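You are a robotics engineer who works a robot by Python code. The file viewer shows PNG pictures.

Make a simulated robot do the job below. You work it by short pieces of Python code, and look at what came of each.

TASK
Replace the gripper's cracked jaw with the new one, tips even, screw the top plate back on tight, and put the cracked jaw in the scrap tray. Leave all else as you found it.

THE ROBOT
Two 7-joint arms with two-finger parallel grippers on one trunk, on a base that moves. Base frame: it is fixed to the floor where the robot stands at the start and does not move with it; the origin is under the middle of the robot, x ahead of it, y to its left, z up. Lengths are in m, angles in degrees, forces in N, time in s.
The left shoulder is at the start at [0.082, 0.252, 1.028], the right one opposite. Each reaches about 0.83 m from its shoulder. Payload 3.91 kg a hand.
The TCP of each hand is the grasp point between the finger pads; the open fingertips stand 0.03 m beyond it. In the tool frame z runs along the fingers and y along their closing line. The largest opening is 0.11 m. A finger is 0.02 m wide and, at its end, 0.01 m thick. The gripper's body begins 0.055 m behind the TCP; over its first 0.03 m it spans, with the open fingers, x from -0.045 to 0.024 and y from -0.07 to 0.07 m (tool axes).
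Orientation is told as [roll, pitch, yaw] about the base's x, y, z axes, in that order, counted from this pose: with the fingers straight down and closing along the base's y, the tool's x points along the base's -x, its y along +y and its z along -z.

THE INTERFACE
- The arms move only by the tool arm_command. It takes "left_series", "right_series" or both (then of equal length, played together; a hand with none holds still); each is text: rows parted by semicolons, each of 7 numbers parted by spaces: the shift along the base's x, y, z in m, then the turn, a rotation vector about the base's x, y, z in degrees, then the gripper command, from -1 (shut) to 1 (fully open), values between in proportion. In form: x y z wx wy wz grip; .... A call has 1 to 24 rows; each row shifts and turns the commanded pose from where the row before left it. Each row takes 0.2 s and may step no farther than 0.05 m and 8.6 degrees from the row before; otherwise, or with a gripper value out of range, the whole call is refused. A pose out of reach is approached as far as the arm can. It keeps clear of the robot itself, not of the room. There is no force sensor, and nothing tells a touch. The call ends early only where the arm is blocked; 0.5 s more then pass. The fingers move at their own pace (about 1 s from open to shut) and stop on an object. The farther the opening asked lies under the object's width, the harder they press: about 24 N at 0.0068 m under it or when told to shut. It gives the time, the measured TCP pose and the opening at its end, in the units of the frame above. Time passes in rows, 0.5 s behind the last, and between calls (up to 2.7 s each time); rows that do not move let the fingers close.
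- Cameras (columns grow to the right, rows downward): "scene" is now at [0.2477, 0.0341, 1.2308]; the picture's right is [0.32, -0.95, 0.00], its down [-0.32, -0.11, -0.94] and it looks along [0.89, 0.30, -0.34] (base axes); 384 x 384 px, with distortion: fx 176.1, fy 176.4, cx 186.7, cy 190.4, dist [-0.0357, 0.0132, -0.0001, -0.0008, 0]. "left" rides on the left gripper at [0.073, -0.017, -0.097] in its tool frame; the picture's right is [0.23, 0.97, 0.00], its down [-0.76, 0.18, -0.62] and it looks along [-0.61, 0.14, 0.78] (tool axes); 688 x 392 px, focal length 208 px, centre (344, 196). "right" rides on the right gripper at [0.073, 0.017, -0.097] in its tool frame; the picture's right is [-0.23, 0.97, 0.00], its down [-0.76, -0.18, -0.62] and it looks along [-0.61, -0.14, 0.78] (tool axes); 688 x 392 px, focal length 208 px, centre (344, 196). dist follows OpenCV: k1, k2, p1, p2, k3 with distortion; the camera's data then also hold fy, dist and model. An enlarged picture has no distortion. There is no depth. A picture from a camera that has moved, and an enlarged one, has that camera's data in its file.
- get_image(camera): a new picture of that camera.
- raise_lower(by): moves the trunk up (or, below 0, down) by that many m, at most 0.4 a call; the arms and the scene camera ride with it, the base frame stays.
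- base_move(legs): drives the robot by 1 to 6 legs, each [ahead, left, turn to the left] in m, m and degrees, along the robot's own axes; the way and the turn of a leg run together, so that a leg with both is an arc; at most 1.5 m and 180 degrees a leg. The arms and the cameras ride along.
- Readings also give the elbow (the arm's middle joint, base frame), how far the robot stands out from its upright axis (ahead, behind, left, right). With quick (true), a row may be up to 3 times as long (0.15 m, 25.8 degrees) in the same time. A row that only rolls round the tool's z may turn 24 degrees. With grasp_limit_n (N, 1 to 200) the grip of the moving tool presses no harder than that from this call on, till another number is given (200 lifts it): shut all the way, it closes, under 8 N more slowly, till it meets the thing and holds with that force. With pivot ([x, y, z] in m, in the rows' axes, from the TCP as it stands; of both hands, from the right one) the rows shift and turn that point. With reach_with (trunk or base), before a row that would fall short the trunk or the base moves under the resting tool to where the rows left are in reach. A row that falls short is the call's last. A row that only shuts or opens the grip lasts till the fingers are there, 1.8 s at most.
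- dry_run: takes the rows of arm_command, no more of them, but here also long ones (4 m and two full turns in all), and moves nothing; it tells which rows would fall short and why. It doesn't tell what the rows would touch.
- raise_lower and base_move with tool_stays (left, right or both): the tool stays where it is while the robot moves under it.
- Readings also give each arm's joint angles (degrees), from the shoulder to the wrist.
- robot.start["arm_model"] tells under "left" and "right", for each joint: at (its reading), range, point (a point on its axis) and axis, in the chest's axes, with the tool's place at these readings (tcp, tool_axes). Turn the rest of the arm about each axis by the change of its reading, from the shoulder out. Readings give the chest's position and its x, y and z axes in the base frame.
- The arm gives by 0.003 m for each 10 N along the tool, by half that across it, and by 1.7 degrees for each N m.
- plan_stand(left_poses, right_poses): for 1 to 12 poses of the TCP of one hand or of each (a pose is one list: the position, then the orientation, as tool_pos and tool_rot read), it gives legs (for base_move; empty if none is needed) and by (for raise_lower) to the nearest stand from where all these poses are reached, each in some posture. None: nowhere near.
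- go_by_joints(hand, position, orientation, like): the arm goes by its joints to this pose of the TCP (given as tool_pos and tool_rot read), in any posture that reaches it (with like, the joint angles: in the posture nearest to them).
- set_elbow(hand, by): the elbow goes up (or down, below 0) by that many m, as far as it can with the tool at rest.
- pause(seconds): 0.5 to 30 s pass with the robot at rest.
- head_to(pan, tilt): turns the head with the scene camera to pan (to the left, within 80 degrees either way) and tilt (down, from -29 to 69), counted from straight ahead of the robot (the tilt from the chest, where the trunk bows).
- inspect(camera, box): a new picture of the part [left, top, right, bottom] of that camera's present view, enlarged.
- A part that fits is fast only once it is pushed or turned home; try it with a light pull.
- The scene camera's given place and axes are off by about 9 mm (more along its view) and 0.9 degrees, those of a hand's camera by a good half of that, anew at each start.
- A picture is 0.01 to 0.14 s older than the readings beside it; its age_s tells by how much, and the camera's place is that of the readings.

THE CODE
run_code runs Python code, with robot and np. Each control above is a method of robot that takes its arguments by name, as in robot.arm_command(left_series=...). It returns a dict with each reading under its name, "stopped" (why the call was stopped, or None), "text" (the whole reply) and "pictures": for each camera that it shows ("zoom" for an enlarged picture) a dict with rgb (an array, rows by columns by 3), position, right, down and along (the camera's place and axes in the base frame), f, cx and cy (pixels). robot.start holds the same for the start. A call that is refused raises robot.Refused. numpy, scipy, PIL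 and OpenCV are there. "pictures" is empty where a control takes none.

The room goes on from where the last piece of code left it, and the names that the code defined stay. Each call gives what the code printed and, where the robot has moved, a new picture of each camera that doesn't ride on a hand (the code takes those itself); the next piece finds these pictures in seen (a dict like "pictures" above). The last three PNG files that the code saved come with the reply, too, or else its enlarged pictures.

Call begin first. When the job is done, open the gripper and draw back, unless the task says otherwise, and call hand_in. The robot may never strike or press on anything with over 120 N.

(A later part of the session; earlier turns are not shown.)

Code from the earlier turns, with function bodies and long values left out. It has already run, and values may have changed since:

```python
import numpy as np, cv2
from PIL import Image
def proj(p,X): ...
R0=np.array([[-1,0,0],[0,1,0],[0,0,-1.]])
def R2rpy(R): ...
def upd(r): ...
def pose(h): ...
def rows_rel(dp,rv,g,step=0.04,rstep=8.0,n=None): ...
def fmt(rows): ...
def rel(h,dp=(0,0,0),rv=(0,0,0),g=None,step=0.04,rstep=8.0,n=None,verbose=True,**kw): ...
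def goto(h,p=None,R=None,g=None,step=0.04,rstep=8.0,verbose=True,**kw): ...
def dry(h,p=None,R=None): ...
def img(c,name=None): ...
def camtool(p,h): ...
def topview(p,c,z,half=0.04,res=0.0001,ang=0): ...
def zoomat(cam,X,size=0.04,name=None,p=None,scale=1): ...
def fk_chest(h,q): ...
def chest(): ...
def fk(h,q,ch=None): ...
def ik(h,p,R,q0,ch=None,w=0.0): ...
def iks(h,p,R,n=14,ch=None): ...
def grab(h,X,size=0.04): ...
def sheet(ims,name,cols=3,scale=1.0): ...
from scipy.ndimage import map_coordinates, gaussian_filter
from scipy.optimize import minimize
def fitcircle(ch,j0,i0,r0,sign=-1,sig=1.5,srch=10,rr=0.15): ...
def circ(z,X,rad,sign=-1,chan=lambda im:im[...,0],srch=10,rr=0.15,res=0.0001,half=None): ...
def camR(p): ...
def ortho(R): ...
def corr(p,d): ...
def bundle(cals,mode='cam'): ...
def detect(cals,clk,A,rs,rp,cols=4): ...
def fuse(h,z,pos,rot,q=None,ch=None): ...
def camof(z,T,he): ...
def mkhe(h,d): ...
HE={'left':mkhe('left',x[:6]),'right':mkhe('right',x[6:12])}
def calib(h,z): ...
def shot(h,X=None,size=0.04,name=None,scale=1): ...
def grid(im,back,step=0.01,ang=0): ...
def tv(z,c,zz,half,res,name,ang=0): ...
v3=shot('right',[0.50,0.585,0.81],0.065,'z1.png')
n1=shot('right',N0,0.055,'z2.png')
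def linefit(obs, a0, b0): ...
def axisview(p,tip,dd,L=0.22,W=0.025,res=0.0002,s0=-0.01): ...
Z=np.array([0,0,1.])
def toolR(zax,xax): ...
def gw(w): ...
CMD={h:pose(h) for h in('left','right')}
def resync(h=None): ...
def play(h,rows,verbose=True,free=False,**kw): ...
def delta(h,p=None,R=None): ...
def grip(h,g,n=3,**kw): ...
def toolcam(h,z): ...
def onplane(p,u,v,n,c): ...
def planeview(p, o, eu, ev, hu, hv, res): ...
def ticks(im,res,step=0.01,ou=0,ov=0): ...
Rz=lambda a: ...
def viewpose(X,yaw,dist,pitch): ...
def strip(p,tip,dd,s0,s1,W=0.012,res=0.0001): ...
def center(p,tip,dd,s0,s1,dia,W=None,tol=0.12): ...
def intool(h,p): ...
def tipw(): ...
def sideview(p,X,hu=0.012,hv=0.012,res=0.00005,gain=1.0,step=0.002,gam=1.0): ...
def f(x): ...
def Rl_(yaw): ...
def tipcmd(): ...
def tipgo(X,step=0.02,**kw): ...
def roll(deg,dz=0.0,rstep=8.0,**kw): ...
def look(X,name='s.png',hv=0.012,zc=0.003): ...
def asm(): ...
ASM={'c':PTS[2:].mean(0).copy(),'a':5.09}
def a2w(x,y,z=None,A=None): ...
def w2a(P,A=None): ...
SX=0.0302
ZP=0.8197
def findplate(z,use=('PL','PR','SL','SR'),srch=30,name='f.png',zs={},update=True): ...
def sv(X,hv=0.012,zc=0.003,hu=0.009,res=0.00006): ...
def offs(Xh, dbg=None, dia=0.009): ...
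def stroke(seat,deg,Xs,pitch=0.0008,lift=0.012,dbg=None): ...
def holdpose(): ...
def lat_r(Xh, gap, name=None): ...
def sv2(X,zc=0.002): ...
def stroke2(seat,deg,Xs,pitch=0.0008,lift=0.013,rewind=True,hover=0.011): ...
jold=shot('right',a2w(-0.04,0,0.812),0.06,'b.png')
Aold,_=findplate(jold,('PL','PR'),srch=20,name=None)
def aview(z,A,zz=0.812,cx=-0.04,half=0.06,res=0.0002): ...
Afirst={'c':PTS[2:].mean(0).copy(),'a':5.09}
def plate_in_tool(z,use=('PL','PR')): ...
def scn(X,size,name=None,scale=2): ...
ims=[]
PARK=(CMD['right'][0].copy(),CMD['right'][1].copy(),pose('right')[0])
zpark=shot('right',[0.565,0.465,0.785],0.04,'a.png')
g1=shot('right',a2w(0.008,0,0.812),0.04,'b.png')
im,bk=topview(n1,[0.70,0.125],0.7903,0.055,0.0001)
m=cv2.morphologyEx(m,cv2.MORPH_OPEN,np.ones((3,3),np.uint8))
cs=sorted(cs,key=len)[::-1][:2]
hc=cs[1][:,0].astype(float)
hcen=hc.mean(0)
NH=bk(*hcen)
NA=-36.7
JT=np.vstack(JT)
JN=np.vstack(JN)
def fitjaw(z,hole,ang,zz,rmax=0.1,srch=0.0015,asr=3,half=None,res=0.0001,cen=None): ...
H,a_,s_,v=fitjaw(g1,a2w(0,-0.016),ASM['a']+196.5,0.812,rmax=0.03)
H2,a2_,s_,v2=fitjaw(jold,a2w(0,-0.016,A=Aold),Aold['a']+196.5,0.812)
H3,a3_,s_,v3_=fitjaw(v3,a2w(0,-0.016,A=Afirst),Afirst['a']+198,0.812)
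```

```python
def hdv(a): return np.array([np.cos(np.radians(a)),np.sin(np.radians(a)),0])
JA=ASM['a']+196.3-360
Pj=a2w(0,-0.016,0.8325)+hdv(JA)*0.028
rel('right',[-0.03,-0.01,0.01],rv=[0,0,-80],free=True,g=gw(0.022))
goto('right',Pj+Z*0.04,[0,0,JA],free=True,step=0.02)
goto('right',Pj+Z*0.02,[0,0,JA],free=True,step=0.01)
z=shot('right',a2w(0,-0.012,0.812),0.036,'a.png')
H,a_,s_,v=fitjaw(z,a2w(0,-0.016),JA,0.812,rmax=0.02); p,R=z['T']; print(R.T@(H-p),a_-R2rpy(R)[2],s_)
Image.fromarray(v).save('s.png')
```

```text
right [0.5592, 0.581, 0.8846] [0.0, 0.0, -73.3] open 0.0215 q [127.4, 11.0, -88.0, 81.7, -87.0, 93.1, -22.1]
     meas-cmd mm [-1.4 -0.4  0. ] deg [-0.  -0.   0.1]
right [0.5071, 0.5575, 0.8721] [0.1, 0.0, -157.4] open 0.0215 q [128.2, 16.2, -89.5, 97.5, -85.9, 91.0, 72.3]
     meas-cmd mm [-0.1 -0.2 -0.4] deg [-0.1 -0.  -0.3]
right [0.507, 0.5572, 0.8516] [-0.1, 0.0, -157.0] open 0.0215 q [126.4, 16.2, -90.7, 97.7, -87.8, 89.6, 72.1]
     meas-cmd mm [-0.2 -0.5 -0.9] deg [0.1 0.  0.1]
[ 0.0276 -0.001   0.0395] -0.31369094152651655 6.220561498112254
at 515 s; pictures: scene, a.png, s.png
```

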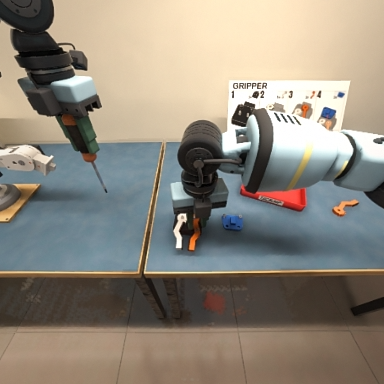

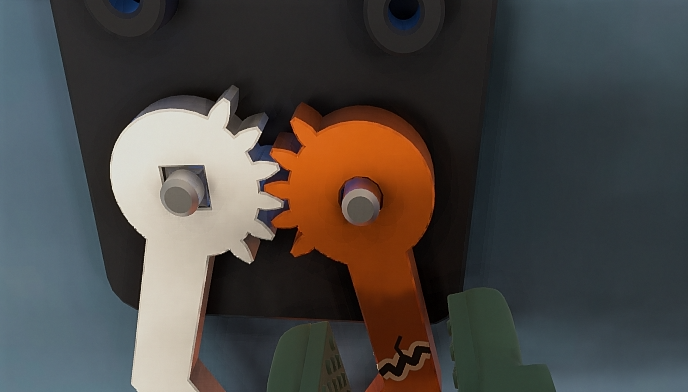

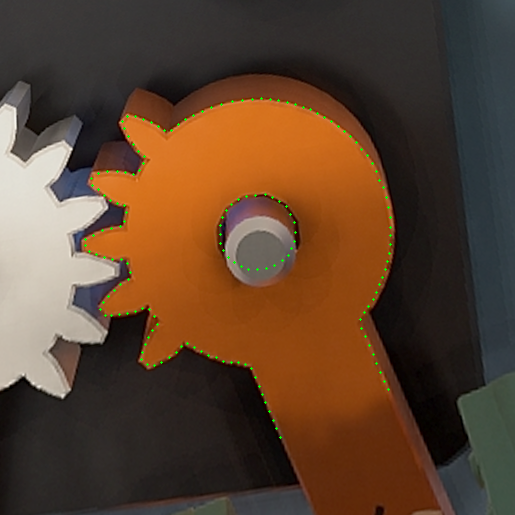

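```python
rel('right',R[:,1]*(-0.0008),verbose=False)
rel('right',[0,0,-0.0192],step=0.004)
grip('right',gw(0.0065),n=5)
z=shot('right',a2w(0,-0.012,0.812),0.03,'a.png'); zold=z
H,a_,s_,v=fitjaw(z,a2w(0,-0.016),JA,0.812,rmax=0.016); p,R=z['T']; print(p,R.T@(H-p),a_-R2rpy(R)[2],s_)
OLDG=(CMD['right'][0].copy(),CMD['right'][1].copy(),p.copy(),R.T@(H-p))
rel('right',[0,0,0.006],step=0.0015)
shot('right',a2w(0,-0.012,0.818),0.03,'b.png')
rel('right',[0,0,0.018],step=0.002)
shot('right',a2w(0,-0.012,0.826),0.036,'c.png');
```

```text
right [0.5077, 0.5589, 0.8332] [-0.1, 0.0, -157.0] open 0.0215 q [124.7, 16.0, -91.9, 97.6, -89.6, 88.2, 72.2]
     meas-cmd mm [0.8 0.6 0.2] deg [0.1 0.  0.1]
right [0.5077, 0.5588, 0.8334] [0.0, 0.0, -157.1] open 0.0112 q [124.8, 15.9, -91.9, 97.5, -89.6, 88.3, 72.3]
     meas-cmd mm [0.8 0.5 0.4] deg [-0. -0. -0.]
[0.5073 0.5593 0.8337] [ 0.0274 -0.0004  0.0217] -0.07948099669965814 5.984753044154595
right [0.5077, 0.5577, 0.8388] [0.0, 0.0, -157.0] open 0.0112 q [125.2, 16.0, -91.5, 97.6, -89.1, 88.8, 72.3]
     meas-cmd mm [ 0.8 -0.6 -0.2] deg [-0.  -0.   0.1]
right [0.5062, 0.5589, 0.8585] [0.0, 0.0, -157.0] open 0.0112 q [126.6, 16.0, -90.2, 97.6, -87.5, 90.2, 72.3]
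     meas-cmd mm [-0.7  0.6  1.5] deg [-0.  -0.   0.1]
at 521 s; pictures: scene, a.png, b.png, c.png
```

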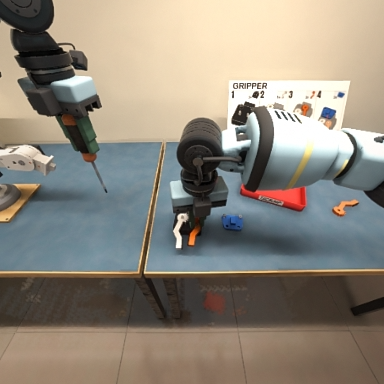

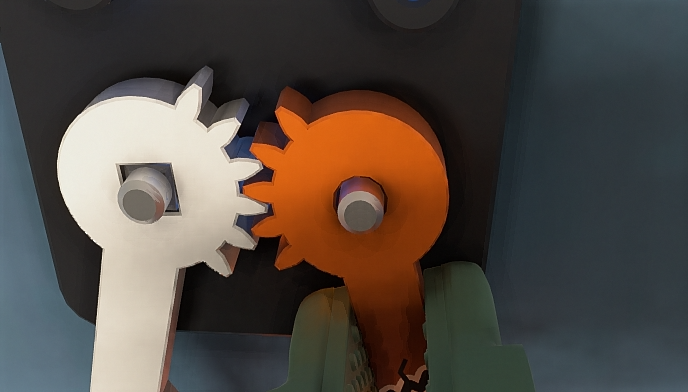

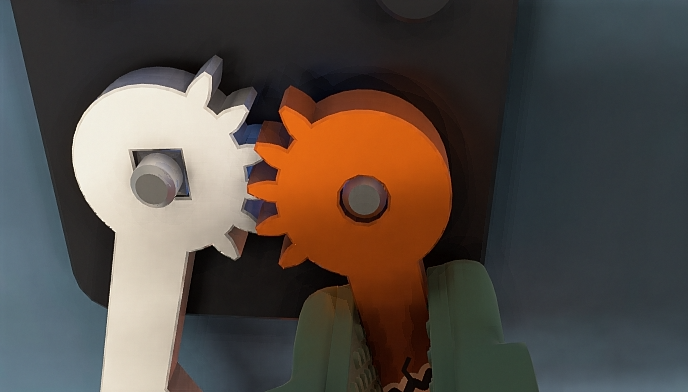

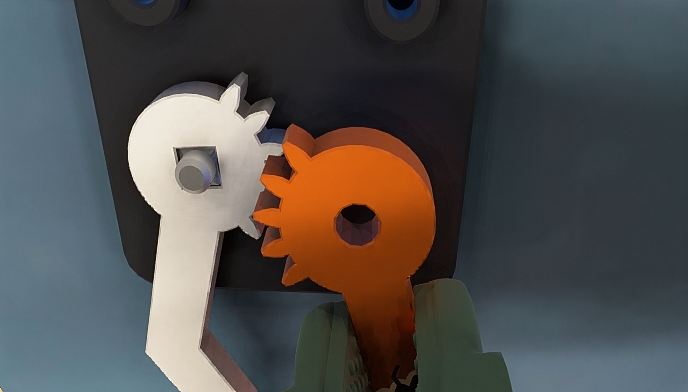

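```python
rel('right',[0,0,0.025],step=0.01)
print(dry('right',[0.71,0.35,0.88],[0,0,-100]))
goto('right',[0.71,0.35,0.885],[0,0,-100],step=0.018,rstep=5,free=True)
z=shot('right',None,name='a.png')
tv(z,[0.72,0.36],0.806,0.13,0.0003,'t.png');
```

```text
right [0.5077, 0.5578, 0.8825] [0.0, 0.0, -157.0] open 0.0112 q [128.7, 15.9, -88.3, 97.3, -85.2, 92.4, 72.2]
     meas-cmd mm [ 0.8 -0.5  0.5] deg [-0.  -0.   0.1]
every row is in reach
right [0.7085, 0.3502, 0.8846] [0.2, -0.1, -100.0] open 0.0112 q [126.8, 36.1, -86.5, 72.7, -89.7, 95.6, -29.8]
     meas-cmd mm [-1.5  0.2 -0.4] deg [-0.1 -0.2  0. ]
at 526 s; pictures: scene, a.png, t.png
```

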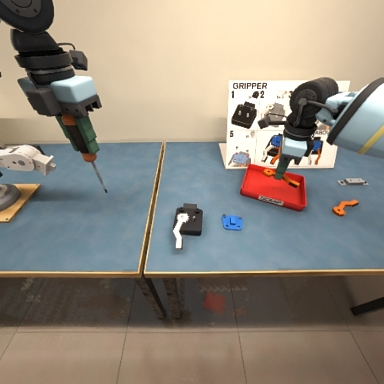

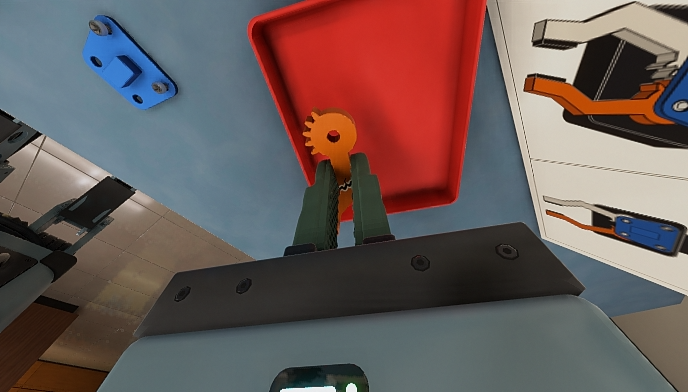

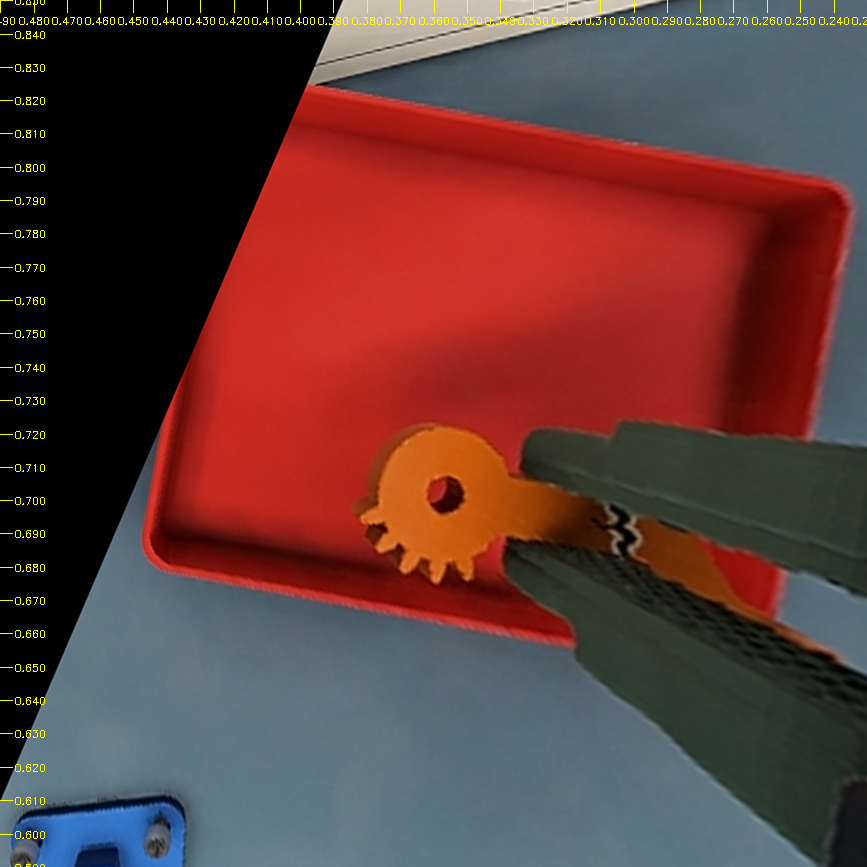

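```python
goto('right',[0.731,0.352,0.86],[0,0,-94],step=0.012,free=True)
goto('right',[0.731,0.352,0.820],step=0.008,free=True)
for k in range(4):
    r=rel('right',[0,0,-0.002],step=0.001)
    if r['e'][2]>0.0014: break
grip('right',gw(0.016)); grip('right',gw(0.024))
rel('right',[0,0,0.06],step=0.015)
shot('right',None,name='a.png');
```

```text
right [0.7314, 0.352, 0.8613] [-0.1, 0.1, -93.9] open 0.0112 q [124.6, 32.9, -87.0, 65.0, -90.9, 93.1, -40.2]
     meas-cmd mm [0.4 0.  1.3] deg [0.1 0.1 0.1]
right [0.7303, 0.3504, 0.8202] [-0.1, 0.1, -94.0] open 0.0112 q [123.0, 33.2, -90.6, 65.4, -90.3, 88.3, -40.1]
     meas-cmd mm [-0.7 -1.6  0.2] deg [ 0.1  0.1 -0. ]
right [0.7325, 0.3505, 0.819] [-0.1, 0.1, -93.9] open 0.0112 q [122.8, 33.1, -90.7, 65.2, -90.4, 88.1, -40.2]
     meas-cmd mm [ 1.7 -1.   0.9] deg [0.1 0.  0.1]
right [0.7322, 0.3512, 0.8169] [-0.1, 0.1, -93.9] open 0.0112 q [122.7, 33.0, -90.7, 65.2, -90.4, 87.9, -40.2]
     meas-cmd mm [ 1.4 -0.3  0.8] deg [0.1 0.  0.1]
right [0.7316, 0.3519, 0.8161] [-0.1, 0.1, -93.9] open 0.0112 q [122.5, 33.0, -90.7, 65.1, -90.5, 87.8, -40.2]
     meas-cmd mm [0.8 0.4 2. ] deg [0.1 0.  0.1]
right [0.7322, 0.3509, 0.8134] [-0.1, 0.1, -93.9] open 0.0163 q [122.4, 32.9, -90.8, 65.0, -90.6, 87.8, -40.2]
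     meas-cmd mm [ 1.4 -0.6 -0.7] deg [0.1 0.  0.1]
right [0.7322, 0.3508, 0.8134] [-0.1, 0.1, -93.9] open 0.024 q [122.4, 32.9, -90.8, 65.0, -90.6, 87.8, -40.2]
     meas-cmd mm [ 1.4 -0.7 -0.7] deg [0.1 0.  0.1]
right [0.7313, 0.3508, 0.8746] [-0.1, 0.1, -93.9] open 0.024 q [127.5, 32.9, -88.8, 64.9, -88.7, 93.8, -40.3]
     meas-cmd mm [ 0.5 -0.7  0.5] deg [0.1 0.  0.1]
at 534 s; pictures: scene, a.png
```

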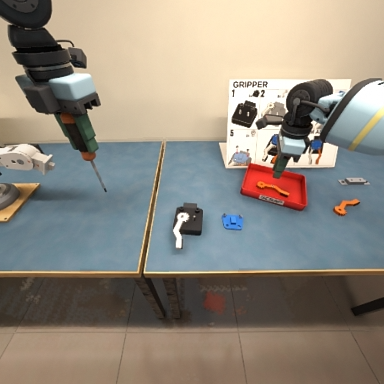

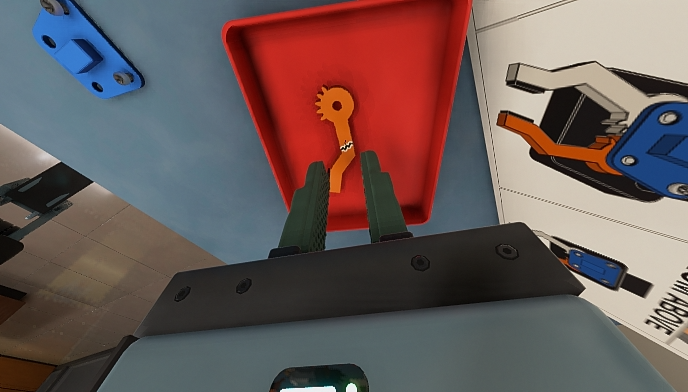

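```python
Pn=NH+hdv(NA)*0.028; Pn[2]=0.8118
print(dry('right',Pn+Z*0.06,[0,0,NA]))
goto('right',Pn+Z*0.06,[0,0,NA],free=True,g=gw(0.024))
goto('right',Pn+Z*0.02,[0,0,NA],free=True,step=0.012)
z=shot('right',NH,0.036,'a.png')
H,a_,s_,v=fitjaw(z,NH,NA,0.7903,rmax=0.02,srch=0.003); p,R=z['T']; ht=R.T@(H-p); da=a_-R2rpy(R)[2]; print(ht,da,s_)
Image.fromarray(v).save('s.png')
```

```text
every row is in reach
right [0.6984, 0.1411, 0.8725] [0.2, 0.2, -36.6] open 0.024 q [124.8, 60.9, -86.3, 77.7, -90.3, 94.4, -112.9]
     meas-cmd mm [2.2 0.6 0.7] deg [0.3 0.  0.1]
right [0.6949, 0.1401, 0.8316] [0.1, 0.1, -36.7] open 0.024 q [119.3, 61.4, -84.9, 78.6, -92.2, 90.5, -112.4]
     meas-cmd mm [-1.3 -0.4 -0.2] deg [ 0.1  0.  -0. ]
[0.0281 0.0009 0.0409] 0.013872168244965621 7.262485607755348
at 537 s; pictures: scene, a.png, s.png
```

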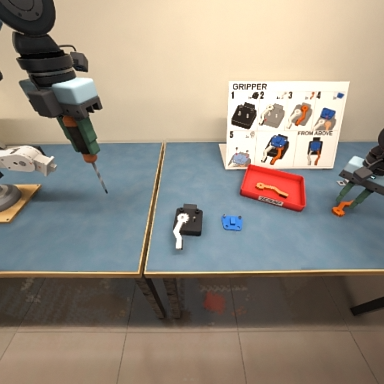

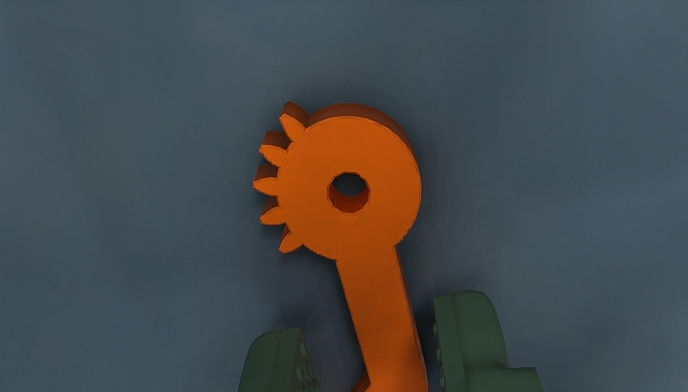

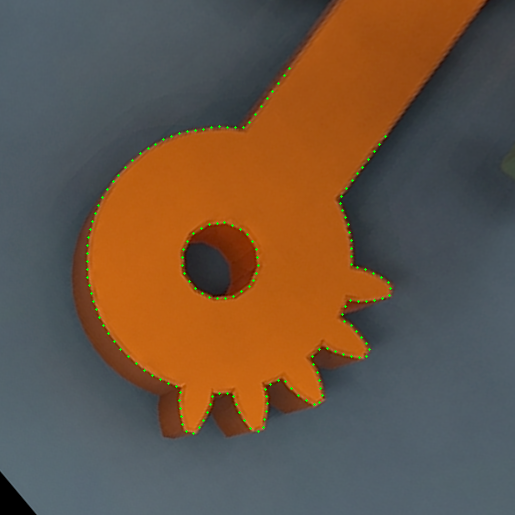

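```python
rel('right',R[:,1]*(ht[1]+0.0003)+R[:,0]*(ht[0]-0.0275),verbose=False)
rel('right',[0,0,-0.0195],step=0.004)
grip('right',gw(0.0062),n=5)
z=shot('right',NH,0.03); H,a_,s_,v=fitjaw(z,NH,NA,0.7903,rmax=0.016,srch=0.002); p,R=z['T']; print(p,R.T@(H-p),a_-R2rpy(R)[2],s_)
rel('right',[0,0,0.012],step=0.003)
upd(robot.pause(seconds=1))
def toolflat(h,z):
    # camera in a frame at the TCP with the tool taken as upright at yaw 0
    q=dict(z); q['position']=R0@HE[h][0]; q['right'],q['down'],q['along']=(R0@HE[h][1]).T; return q
def jaw_in_tool(zs=(0.0205,0.0215,0.0225)):
    p,R=pose('right'); z=shot('right',p+R@np.array([0.026,0,0.0215]),0.03); q=toolflat('right',z); out=[]
    for zz in zs:
        H,a_,s_,v=fitjaw(q,[-0.0275,0,0],0,-zz,rmax=0.016,srch=0.0012,asr=1); print(zz,H*1e3,round(a_,2),round(s_,2)); out.append((s_,H,a_,v))
    return z,max(out,key=lambda t:t[0])
znew,(s_,Ht,at,v)=jaw_in_tool()
q=toolflat('right',zold)
for zz in (0.0205,0.0215,0.0225):
    H,a_,s_,v2=fitjaw(q,[-0.0275,0,0],0,-zz,rmax=0.016,srch=0.0012,asr=1); print('old',zz,H*1e3,round(a_,2),round(s_,2))
sheet([zold['rgb'],znew['rgb']],'a.png',1)
```

```text
right [0.6949, 0.1417, 0.8115] [0.1, 0.1, -36.7] open 0.024 q [117.2, 61.1, -85.2, 78.5, -92.8, 88.2, -112.3]
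     meas-cmd mm [-1.2 -0.  -0.7] deg [ 0.1  0.  -0. ]
right [0.6951, 0.1419, 0.8119] [0.1, 0.1, -36.7] open 0.0111 q [117.2, 61.0, -85.2, 78.5, -92.9, 88.2, -112.3]
     meas-cmd mm [-1.   0.2 -0.3] deg [ 0.1  0.  -0. ]
[0.6963 0.1416 0.8122] [ 0.0274 -0.0004  0.0219] -0.11129822500785025 7.362338295168001
right [0.6951, 0.1413, 0.8247] [0.1, 0.1, -36.7] open 0.0111 q [118.3, 61.2, -84.7, 78.6, -92.6, 89.8, -112.2]
     meas-cmd mm [-1.  -0.4  0.5] deg [ 0.1  0.  -0. ]
0.0205 [-27.8587  -0.1969 -20.5   ] -0.27 6.6
0.0215 [-27.5054  -0.3313 -21.5   ] -0.2 6.95
0.0225 [-27.147   -0.4611 -22.5   ] -0.14 6.91
old 0.0205 [-27.7293  -0.2212 -20.5   ] -0.34 6.62
old 0.0215 [-27.4145  -0.3736 -21.5   ] -0.14 6.11
old 0.0225 [-27.1186  -0.539  -22.5   ] 0.11 5.51
at 543 s; pictures: scene, a.png
```

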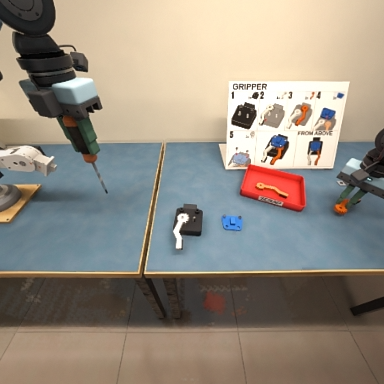

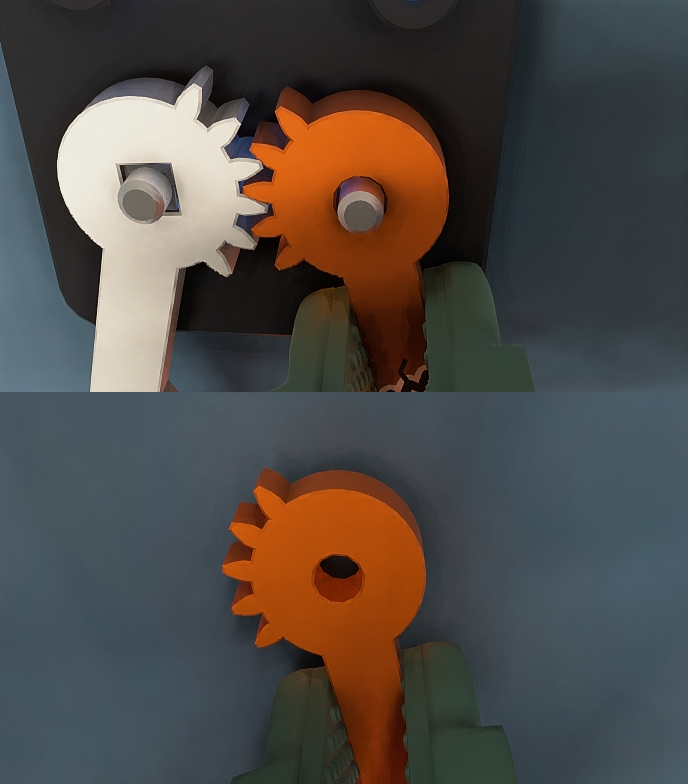

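```python
def circ2(z,X,rad,srch=0.0015,res=0.00005,rr=0.03):
    half=rad+srch+0.002; im,back=topview(z,X,X[2],half,res); n=im.shape[0]
    g=np.stack([gaussian_filter(np.sqrt(im[...,k].astype(float)),2.0) for k in range(3)],-1)
    th=np.linspace(0,2*np.pi,72,endpoint=False); c,s=np.cos(th),np.sin(th)
    def sc(x):
        j,i,r=x; d=0
        for k in range(3):
            d=d+(map_coordinates(g[...,k],[i+(r+2.5)*s,j+(r+2.5)*c],order=1,mode='nearest')-map_coordinates(g[...,k],[i+(r-2.5)*s,j+(r-2.5)*c],order=1,mode='nearest'))**2
        return -np.mean(np.minimum(d,1.5)**0.2)+ (0 if abs(r*res/rad-1)<rr else 1)
    st=np.arange(-srch,srch+1e-9,0.00015)/res
    best=min((sc((n/2+a,n/2+b,rad/res)),(n/2+a,n/2+b,rad/res)) for a in st for b in st)
    x0=np.array(best[1]); o=minimize(sc,x0,method='Nelder-Mead',options=dict(initial_simplex=np.vstack([x0,x0+np.diag([1,1,.5])]),xatol=.1,fatol=1e-4)); x=o.x
    v=(255*(im/255.)**0.7).astype(np.uint8)
    for t in th[::3]: cv2.circle(v,(int(round(x[0]+x[2]*np.cos(t))),int(round(x[1]+x[2]*np.sin(t)))),1,(0,255,0),-1)
    return back(x[0],x[1]),x[2]*res,-o.fun,v
LOC={'PL':((0,0.016,ZP),0.0024),'PR':((0,-0.016,ZP),0.0024),'BL':((SX,0.022,0.8138),0.0032),'BR':((SX,-0.022,0.8138),0.0032)}
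def findbase(z,use=('PL','PR'),srch=0.0015,name='f.png',update=True):
    M=[];Q=[];vs=[]
    for k in use:
        loc,rad=LOC[k]; P,r,s_,v=circ2(z,a2w(*loc),rad,srch); M.append(loc[:2]);Q.append(P[:2]);vs.append(v)
    M=np.array(M);Q=np.array(Q); m=M-M.mean(0);q=Q-Q.mean(0)
    a=np.arctan2((m[:,0]*q[:,1]-m[:,1]*q[:,0]).sum(),(m*q).sum()); R=np.array([[np.cos(a),-np.sin(a)],[np.sin(a),np.cos(a)]])
    c=Q.mean(0)-R@M.mean(0); res=np.linalg.norm(Q-(M@R.T+c),axis=1)
    print('asm',c,round(np.degrees(a),2),'res mm',np.round(res*1e3,2))
    if name: sheet(vs,name,4)
    A={'c':np.array([c[0],c[1],ZP]),'a':np.degrees(a)}
    if update and res.max()<0.0005: ASM.update(A)
    return A,Q
rel('right',[0,0,0.06],step=0.012)
JA=ASM['a']+195.3-360
Pj=a2w(0,-0.016,0.8335)+hdv(JA)*0.0275
goto('right',[0.60,0.33,0.89],[0,0,-95],step=0.02,rstep=6,free=True)
goto('right',Pj+hdv(JA)*0.02+Z*0.05,[0,0,JA],step=0.02,rstep=6,free=True)
goto('right',Pj+hdv(JA)*0.02+Z*0.022,[0,0,JA],step=0.008,free=True)
z=shot('right',a2w(0.012,0,0.815),0.034,'a.png'); findbase(z,('PL','PR','BL','BR'));
```

```text
right [0.6953, 0.1408, 0.8837] [0.1, 0.1, -36.7] open 0.0111 q [123.5, 60.8, -82.0, 78.2, -91.6, 97.4, -112.3]
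     meas-cmd mm [-0.8 -0.9 -0.5] deg [ 0.1  0.  -0. ]
right [0.6003, 0.3277, 0.8904] [0.0, 0.0, -94.9] open 0.0111 q [125.1, 50.3, -83.0, 103.9, -87.3, 97.5, -17.6]
     meas-cmd mm [ 0.3 -2.3  0.4] deg [0.  0.  0.1]
right [0.49, 0.5502, 0.8826] [-0.2, -0.1, -158.2] open 0.0111 q [124.6, 17.2, -84.7, 101.7, -87.9, 95.0, 76.3]
     meas-cmd mm [ 1.  -0.7 -0.9] deg [ 0.1  0.2 -0.1]
right [0.4899, 0.5507, 0.8555] [-0.4, -0.1, -158.0] open 0.0111 q [122.6, 17.4, -85.9, 102.2, -90.4, 93.6, 76.3]
     meas-cmd mm [ 0.9 -0.2  0. ] deg [0.3 0.2 0.1]
asm [0.5314 0.585 ] 6.88 res mm [0.24 0.17 0.13 0.24]
at 551 s; pictures: scene, a.png, f.png
```

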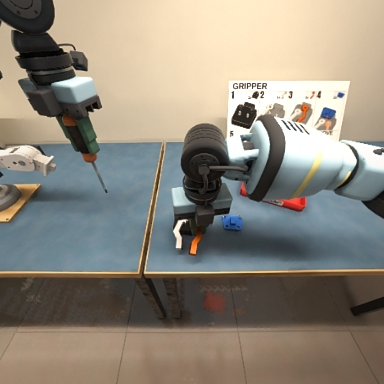

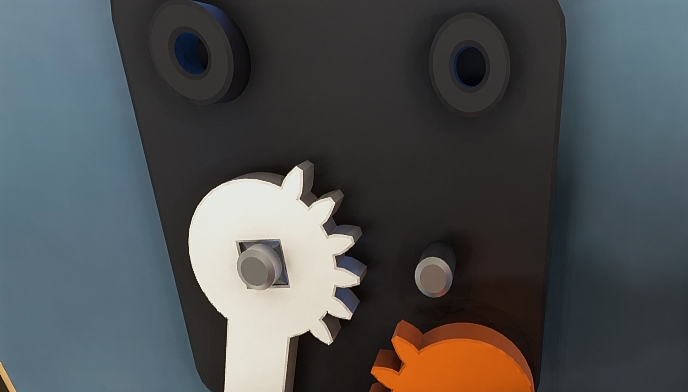

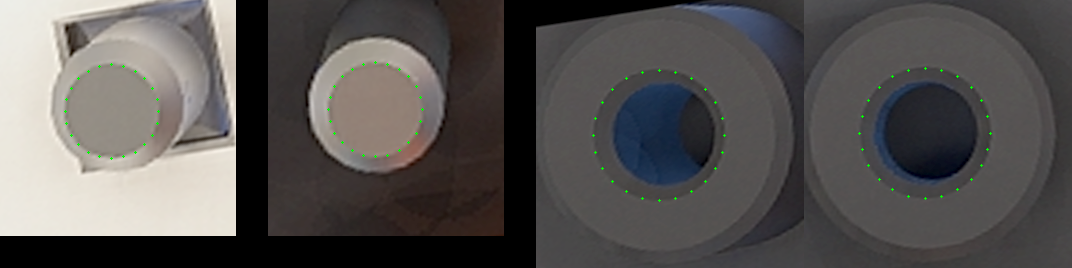

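```python
def overlay(z,ang,name,half=0.022,res=0.00006):
    c=a2w(0,-0.004,0.812); im,back=topview(z,c,0.812,half,res); n=im.shape[0]
    W=JT@Rz(ASM['a']+ang)[:2,:2].T+a2w(0,-0.016)[:2]
    for w in W: cv2.circle(im,(int(round(n/2-(w[1]-c[1])/res)),int(round(n/2-(w[0]-c[0])/res))),1,(255,0,0),-1)
    Image.fromarray(im).save(name)
overlay(z,195.0,'t.png')
HT=np.array([0.0274,-0.0004,0.0218])
def jawerr(z):
    p,R=z['T']; hole=p+R@HT; e=hole-a2w(0,-0.016); ang=(R2rpy(R)[2]-0.15-ASM['a'])%360
    print('hole-pin mm',np.round(e[:2]*1e3,2),'jaw top z',round(hole[2],4),'angle',round(ang,2)); return e,ang
e,ang=jawerr(z)
rel('right',[-e[0],-e[1],0],rv=[0,0,195.0-ang],step=0.005)
z=shot('right',a2w(0.012,0,0.815),0.034,'a.png'); findbase(z,('PL','BL','BR'),name=None); e,ang=jawerr(z)
```

```text
hole-pin mm [-18.29  -7.95] jaw top z 0.8338 angle 195.01
right [0.5087, 0.5589, 0.856] [-0.3, -0.1, -158.0] open 0.0111 q [122.7, 16.0, -85.8, 97.3, -90.6, 93.6, 72.8]
     meas-cmd mm [1.2 0.1 0.5] deg [0.1 0.1 0.1]
asm [0.5304 0.585 ] 6.59 res mm [0.16 0.19 0.12]
hole-pin mm [1.02 0.37] jaw top z 0.8348 angle 195.25
at 552 s; pictures: scene, t.png, a.png
```

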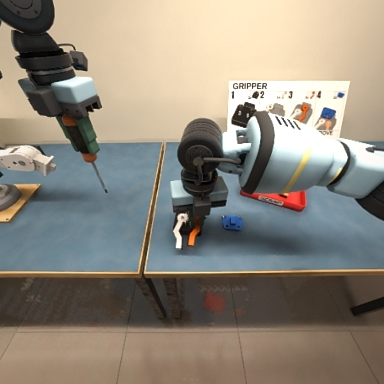

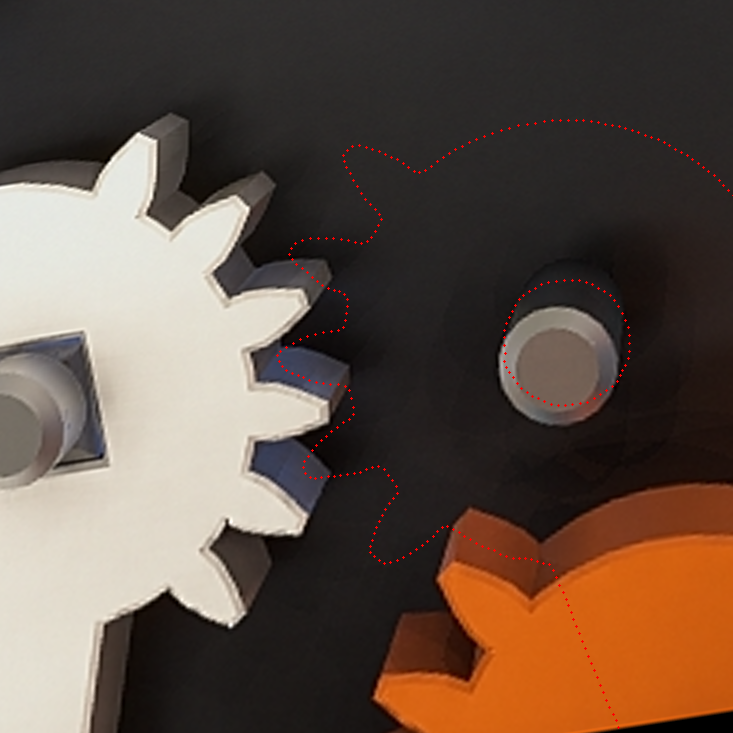

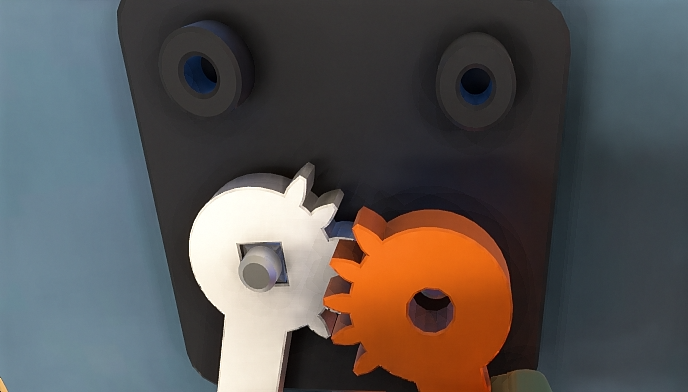

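```python
rel('right',[-0.7*e[0],-0.7*e[1],-0.003],step=0.002)
z=shot('right',a2w(0.012,0,0.815),0.034); findbase(z,('PL','BL','BR'),name=None); e,ang=jawerr(z)
rel('right',[-0.6*e[0],-0.6*e[1],-0.0005],step=0.002)
z=shot('right',a2w(0.012,0,0.815),0.034); findbase(z,('PL','BL','BR'),name=None); e,ang=jawerr(z)
ims=[]
if np.linalg.norm(e[:2])<0.0008:
    for dz in (0.004,0.004):
        r=rel('right',[0,0,-dz],step=0.001)
        z=shot('right',a2w(0.012,0,0.815),0.034); findbase(z,('PL','BL','BR'),name=None); e,ang=jawerr(z); ims.append(z['rgb'])
        if r['e'][2]>0.002: break
    sheet(ims,'a.png',1)
```

```text
right [0.5072, 0.5579, 0.8531] [-0.3, -0.1, -158.1] open 0.0111 q [122.3, 16.0, -86.1, 97.5, -91.0, 93.3, 73.0]
     meas-cmd mm [ 0.4 -0.6  0.6] deg [ 0.1  0.1 -0. ]
asm [0.5311 0.5853] 6.58 res mm [0.3  0.17 0.18]
hole-pin mm [-0.34  0.28] jaw top z 0.8304 angle 195.23
right [0.5072, 0.5579, 0.853] [-0.3, -0.1, -158.1] open 0.0111 q [122.3, 16.0, -86.1, 97.5, -91.0, 93.3, 73.0]
     meas-cmd mm [ 0.2 -0.5  1. ] deg [ 0.1  0.1 -0. ]
asm [0.5311 0.5853] 6.59 res mm [0.31 0.18 0.14]
hole-pin mm [-0.31  0.21] jaw top z 0.8303 angle 195.21
right [0.5057, 0.5584, 0.8488] [-0.3, 0.0, -158.0] open 0.0111 q [122.0, 16.1, -86.3, 97.7, -91.4, 93.0, 73.1]
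     meas-cmd mm [-1.3  0.   0.8] deg [0.2 0.  0.1]
asm [0.5293 0.5855] 7.04 res mm [0.32 0.24 0.16]
hole-pin mm [-0.36  0.3 ] jaw top z 0.8265 angle 194.83
right [0.5069, 0.5583, 0.8441] [-0.3, -0.1, -158.0] open 0.0111 q [121.6, 16.2, -86.6, 97.7, -91.8, 92.7, 73.0]
     meas-cmd mm [-0.1 -0.1  0.1] deg [0.1 0.1 0.1]
asm [0.5297 0.585 ] 6.27 res mm [0.37 0.21 0.17]
hole-pin mm [0.45 0.18] jaw top z 0.8222 angle 195.61
at 556 s; pictures: scene, a.png
```

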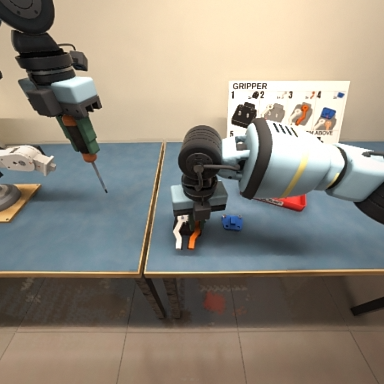

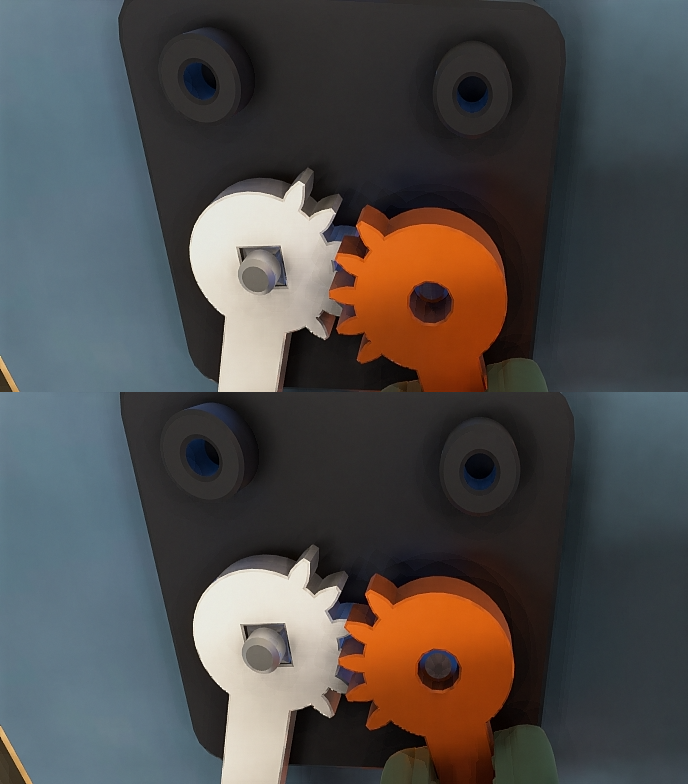

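```python
ims=[]
for dz in (0.003,0.004,0.0035):
    r=rel('right',[0,0,-dz],step=0.001)
    z=shot('right',a2w(0.0,-0.004,0.815),0.028); p,R=z['T']; print('jaw top',(p+R@HT)[2]); ims.append(z['rgb'])
    if r['e'][2]>0.0022: break
sheet(ims,'a.png',2,0.9)
```

```text
right [0.5063, 0.5583, 0.8418] [-0.3, -0.1, -158.0] open 0.0111 q [121.4, 16.2, -86.8, 97.7, -92.0, 92.5, 73.0]
     meas-cmd mm [-0.7 -0.1  0.8] deg [0.1 0.1 0.1]
jaw top 0.8195453195033606
right [0.5079, 0.558, 0.8368] [-0.3, -0.1, -158.0] open 0.0111 q [120.9, 16.2, -87.1, 97.6, -92.5, 92.1, 72.9]
     meas-cmd mm [ 0.9 -0.4 -0.2] deg [0.1 0.1 0.1]
jaw top 0.8151457094083551
right [0.5065, 0.5574, 0.8363] [-0.3, -0.1, -158.0] open 0.0111 q [120.8, 16.2, -87.1, 97.6, -92.6, 92.1, 72.9]
     meas-cmd mm [-0.5 -1.   2.8] deg [0.1 0.1 0.1]
jaw top 0.8146427045655878
at 559 s; pictures: scene, a.png
```

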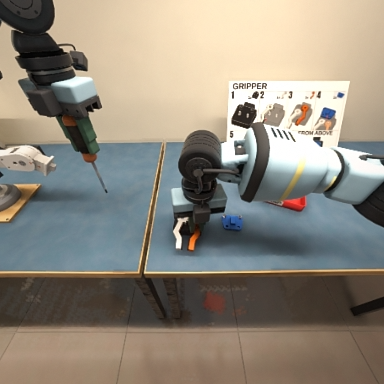

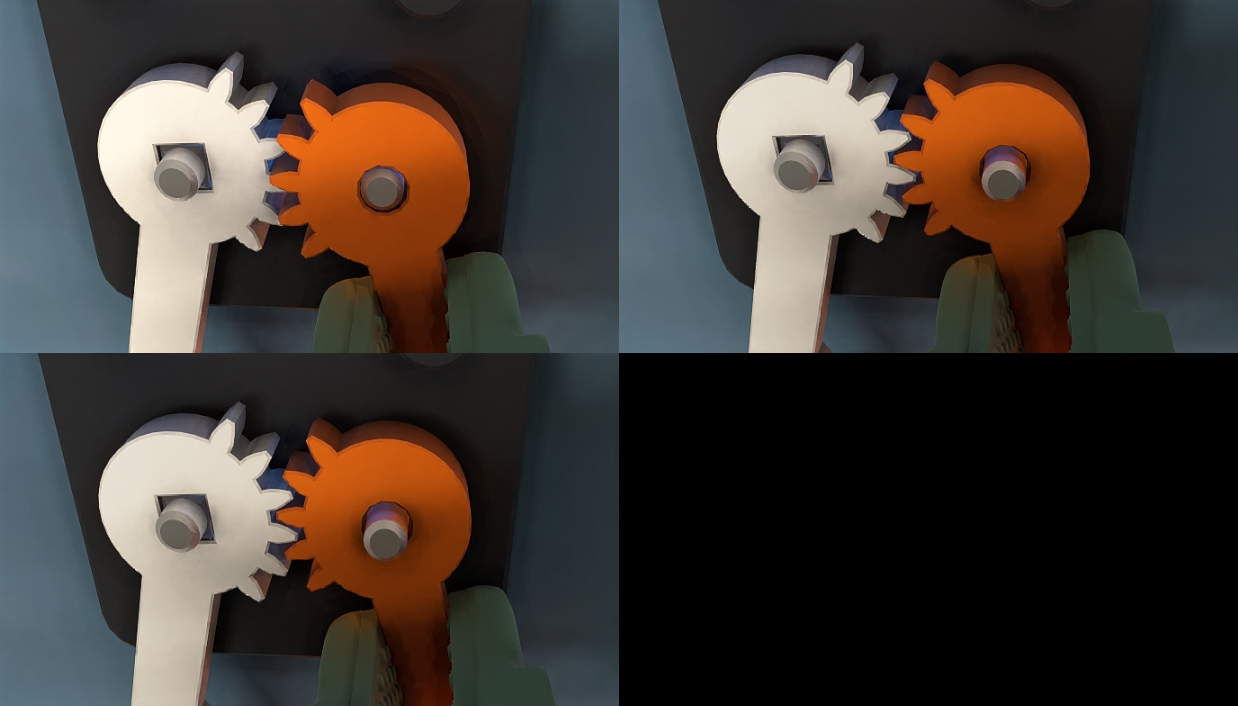

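```python
rel('right',[0,0,0.0015])
grip('right',gw(0.0155)); grip('right',gw(0.02))
rel('right',[0,0,0.025],step=0.006)
z=shot('right',a2w(0.008,0,0.815),0.036,'a.png'); findbase(z,('PL','PR','BL','BR'),name=None)
for zz in (0.811,0.812,0.813,0.814):
    H,a_,s_,v=fitjaw(z,a2w(0,-0.016),ASM['a']+195,zz,rmax=0.02,srch=0.001,asr=2); print(zz,w2a(H)[:2]*1e3,a_-ASM['a'],s_)
rel('right',[0,0,0.04],g=gw(0.05))
goto('right',a2w(-0.02,0,0.90),[0,0,-75],free=True)
goto('right',a2w(-0.02,0,0.895),[0,0,ASM['a']],free=True,g=1)
zj=shot('right',a2w(-0.04,0,0.812),0.062); findbase(zj,('PL','PR'),name=None)
Image.fromarray(aview(zj,ASM)).save('t.png')
goto('right',a2w(-0.035,0,0.86),[0,-42,ASM['a']],free=True,step=0.02)
goto('right',a2w(-0.03,0,0.832),[0,-42,ASM['a']],free=True,step=0.01)
zf=shot('right',a2w(0,0,0.812),0.025); Image.fromarray(zf['rgb'][::-1,::-1]).save('b.png')
```

```text
right [0.5066, 0.5574, 0.8364] [-0.3, -0.1, -158.0] open 0.0111 q [120.9, 16.1, -87.1, 97.5, -92.5, 92.1, 72.9]
     meas-cmd mm [-0.4 -1.   1.4] deg [0.1 0.1 0.1]
right [0.5082, 0.5577, 0.8352] [0.2, -0.2, -158.0] open 0.0154 q [120.9, 15.8, -87.3, 97.3, -92.6, 92.4, 73.0]
     meas-cmd mm [ 1.2 -0.7  0.2] deg [-0.4  0.   0.1]
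right [0.5083, 0.5577, 0.8352] [0.2, -0.2, -158.0] open 0.0201 q [120.9, 15.8, -87.3, 97.3, -92.6, 92.4, 72.9]
     meas-cmd mm [ 1.3 -0.7  0.2] deg [-0.4  0.   0.1]
right [0.5078, 0.559, 0.8613] [0.2, -0.2, -158.0] open 0.0201 q [123.0, 15.7, -85.5, 97.2, -90.4, 94.5, 73.0]
     meas-cmd mm [0.8 0.6 1.3] deg [-0.4  0.   0.1]
asm [0.5297 0.5853] 6.24 res mm [0.11 0.12 0.19 0.19]
0.811 [ -1.1205 -15.3477] 195.43228584544707 5.110424317809359
0.812 [ -0.8591 -15.4389] 195.04161267133446 5.37773463060326
0.813 [ -0.5204 -15.6255] 195.25990167413113 5.694000383786195
0.814 [ -0.2256 -15.701 ] 195.12893487200049 5.92791240052085
right [0.5077, 0.558, 0.9] [0.2, -0.2, -158.0] open 0.0502 q [126.3, 15.4, -82.7, 96.3, -86.8, 97.8, 72.9]
     meas-cmd mm [ 0.7 -0.4 -0. ] deg [-0.4  0.   0.1]
right [0.5106, 0.5831, 0.8998] [0.0, 0.1, -74.6] open 0.0502 q [125.2, 11.0, -81.4, 91.3, -88.7, 98.7, -11.1]
     meas-cmd mm [ 0.8 -0.  -0.2] deg [0.1 0.  0.4]
right [0.5111, 0.5831, 0.8969] [0.1, 0.0, 6.3] open 0.1101 q [124.1, 11.0, -80.8, 91.4, -89.6, 99.1, -92.3]
     meas-cmd mm [ 1.3 -0.   1.9] deg [0.1 0.  0.1]
asm [0.5296 0.5858] 0.59 res mm [1.2 1.2]
right [0.494, 0.5811, 0.8606] [0.4, -42.2, 5.8] open 0.1101 q [129.8, 8.6, -99.0, 116.8, -126.9, 98.6, -64.5]
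     meas-cmd mm [-0.9 -0.4  0.6] deg [ 0.3 -0.2 -0.2]
right [0.4995, 0.5817, 0.8316] [0.3, -42.0, 6.0] open 0.1101 q [127.3, 8.4, -102.0, 115.4, -130.3, 96.5, -63.9]
     meas-cmd mm [-0.3 -0.3 -0.4] deg [ 0.2  0.  -0. ]
at 571 s; pictures: scene, a.png, t.png, b.png
```

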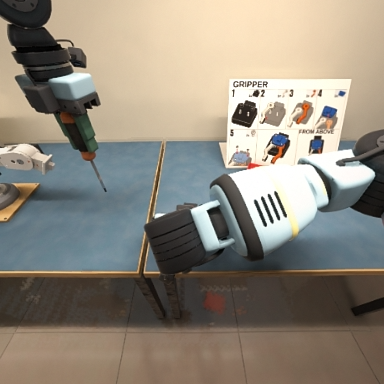

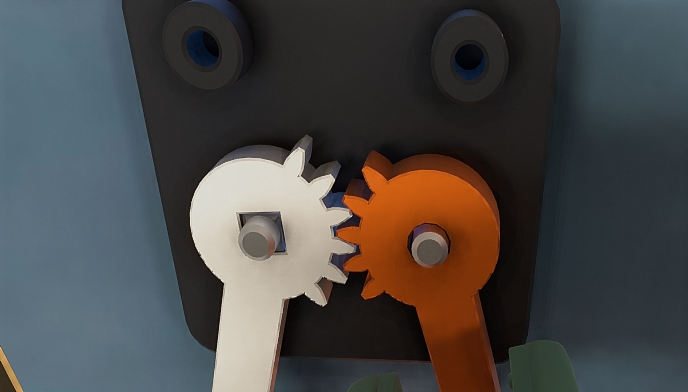

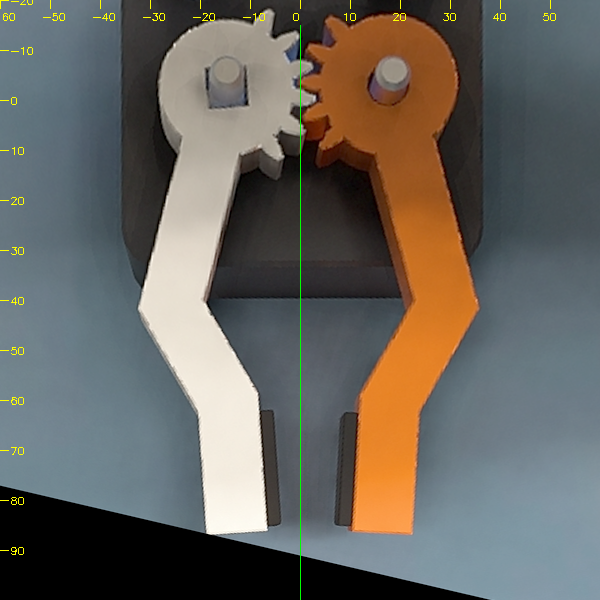

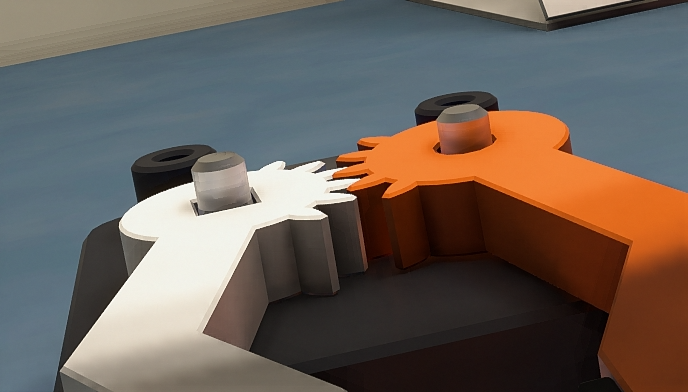

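```python
a=np.radians(ASM['a']); ey=np.array([-np.sin(a),np.cos(a),0])
im=planeview(zf,a2w(-0.010,0,0.810),-ey,-Z,0.04,0.016,0.00007); im=(255*(im/255.)**0.7).astype(np.uint8)
for zz in (0.8125,0.8025): 
    i=int(im.shape[0]/2+(0.810-zz)/0.00007); im[i,::6]=(0,255,0)
Image.fromarray(ticks(im,0.00007,0.002)).save('t.png')
rel('right',[0,0,0.03],step=0.012); rel('right',[0,0,0.03])
goto('right',PARK[0]+Z*0.06,PARK[1],free=True,g=gw(0.021))
goto('right',PARK[0]+Z*0.03,PARK[1],free=True,step=0.012)
z=shot('right',[0.56,0.465,0.785],0.036,'a.png')
PK={'c':PARK[2]-hdv(6.6)*0.0139,'a':6.6}; ZPT=0.7852
def plateholes(z,A,zt,srch=0.002):
    Q=[];vs=[]
    for y in (0.016,-0.016):
        P,r,s_,v=circ2(z,a2w(0,y,zt,A),0.0040,srch,rr=0.06); Q.append(P); vs.append(v); print(P,r,s_)
    d=Q[0]-Q[1]; ang=np.degrees(np.arctan2(d[1],d[0]))-90; print('spacing',np.linalg.norm(d),'ang',ang)
    return {'c':(Q[0]+Q[1])/2,'a':ang},vs
A,vs=plateholes(z,PK,ZPT); sheet(vs,'f.png',2); p,R=z['T']; print(R.T@(A['c']-p),A['a']-R2rpy(R)[2])
```

```text
right [0.5002, 0.5816, 0.862] [0.3, -42.0, 6.0] open 0.1101 q [129.9, 9.0, -99.0, 116.1, -126.8, 97.9, -65.4]
     meas-cmd mm [ 0.5 -0.3  0.1] deg [ 0.2  0.  -0. ]
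right [0.4994, 0.5815, 0.8932] [0.3, -42.0, 6.1] open 0.1101 q [132.6, 9.4, -95.7, 116.3, -123.0, 99.4, -67.1]
     meas-cmd mm [-0.3 -0.4  1.3] deg [0.2 0.  0.1]
right [0.5659, 0.4652, 0.8756] [0.1, 0.0, 6.5] open 0.0213 q [125.9, 30.6, -85.4, 99.9, -87.7, 95.0, -103.5]
     meas-cmd mm [0.8 0.1 1.1] deg [ 0.1  0.1 -0.1]
right [0.5662, 0.466, 0.8447] [0.0, -0.1, 6.5] open 0.0213 q [123.1, 30.8, -86.9, 100.5, -90.7, 92.6, -103.2]
     meas-cmd mm [1.1 0.9 0.2] deg [ 0.   0.  -0.1]
[0.5504 0.4803 0.7852] 0.004101716696219741 1.0462038611570068
[0.554  0.4488 0.7852] 0.004006518754725396 1.0411210125755577
spacing 0.03177700909489958 ang 6.537877338606975
[ 0.014  -0.0003  0.0593] 0.05664269497327101
at 576 s; pictures: scene, t.png, a.png, f.png
```

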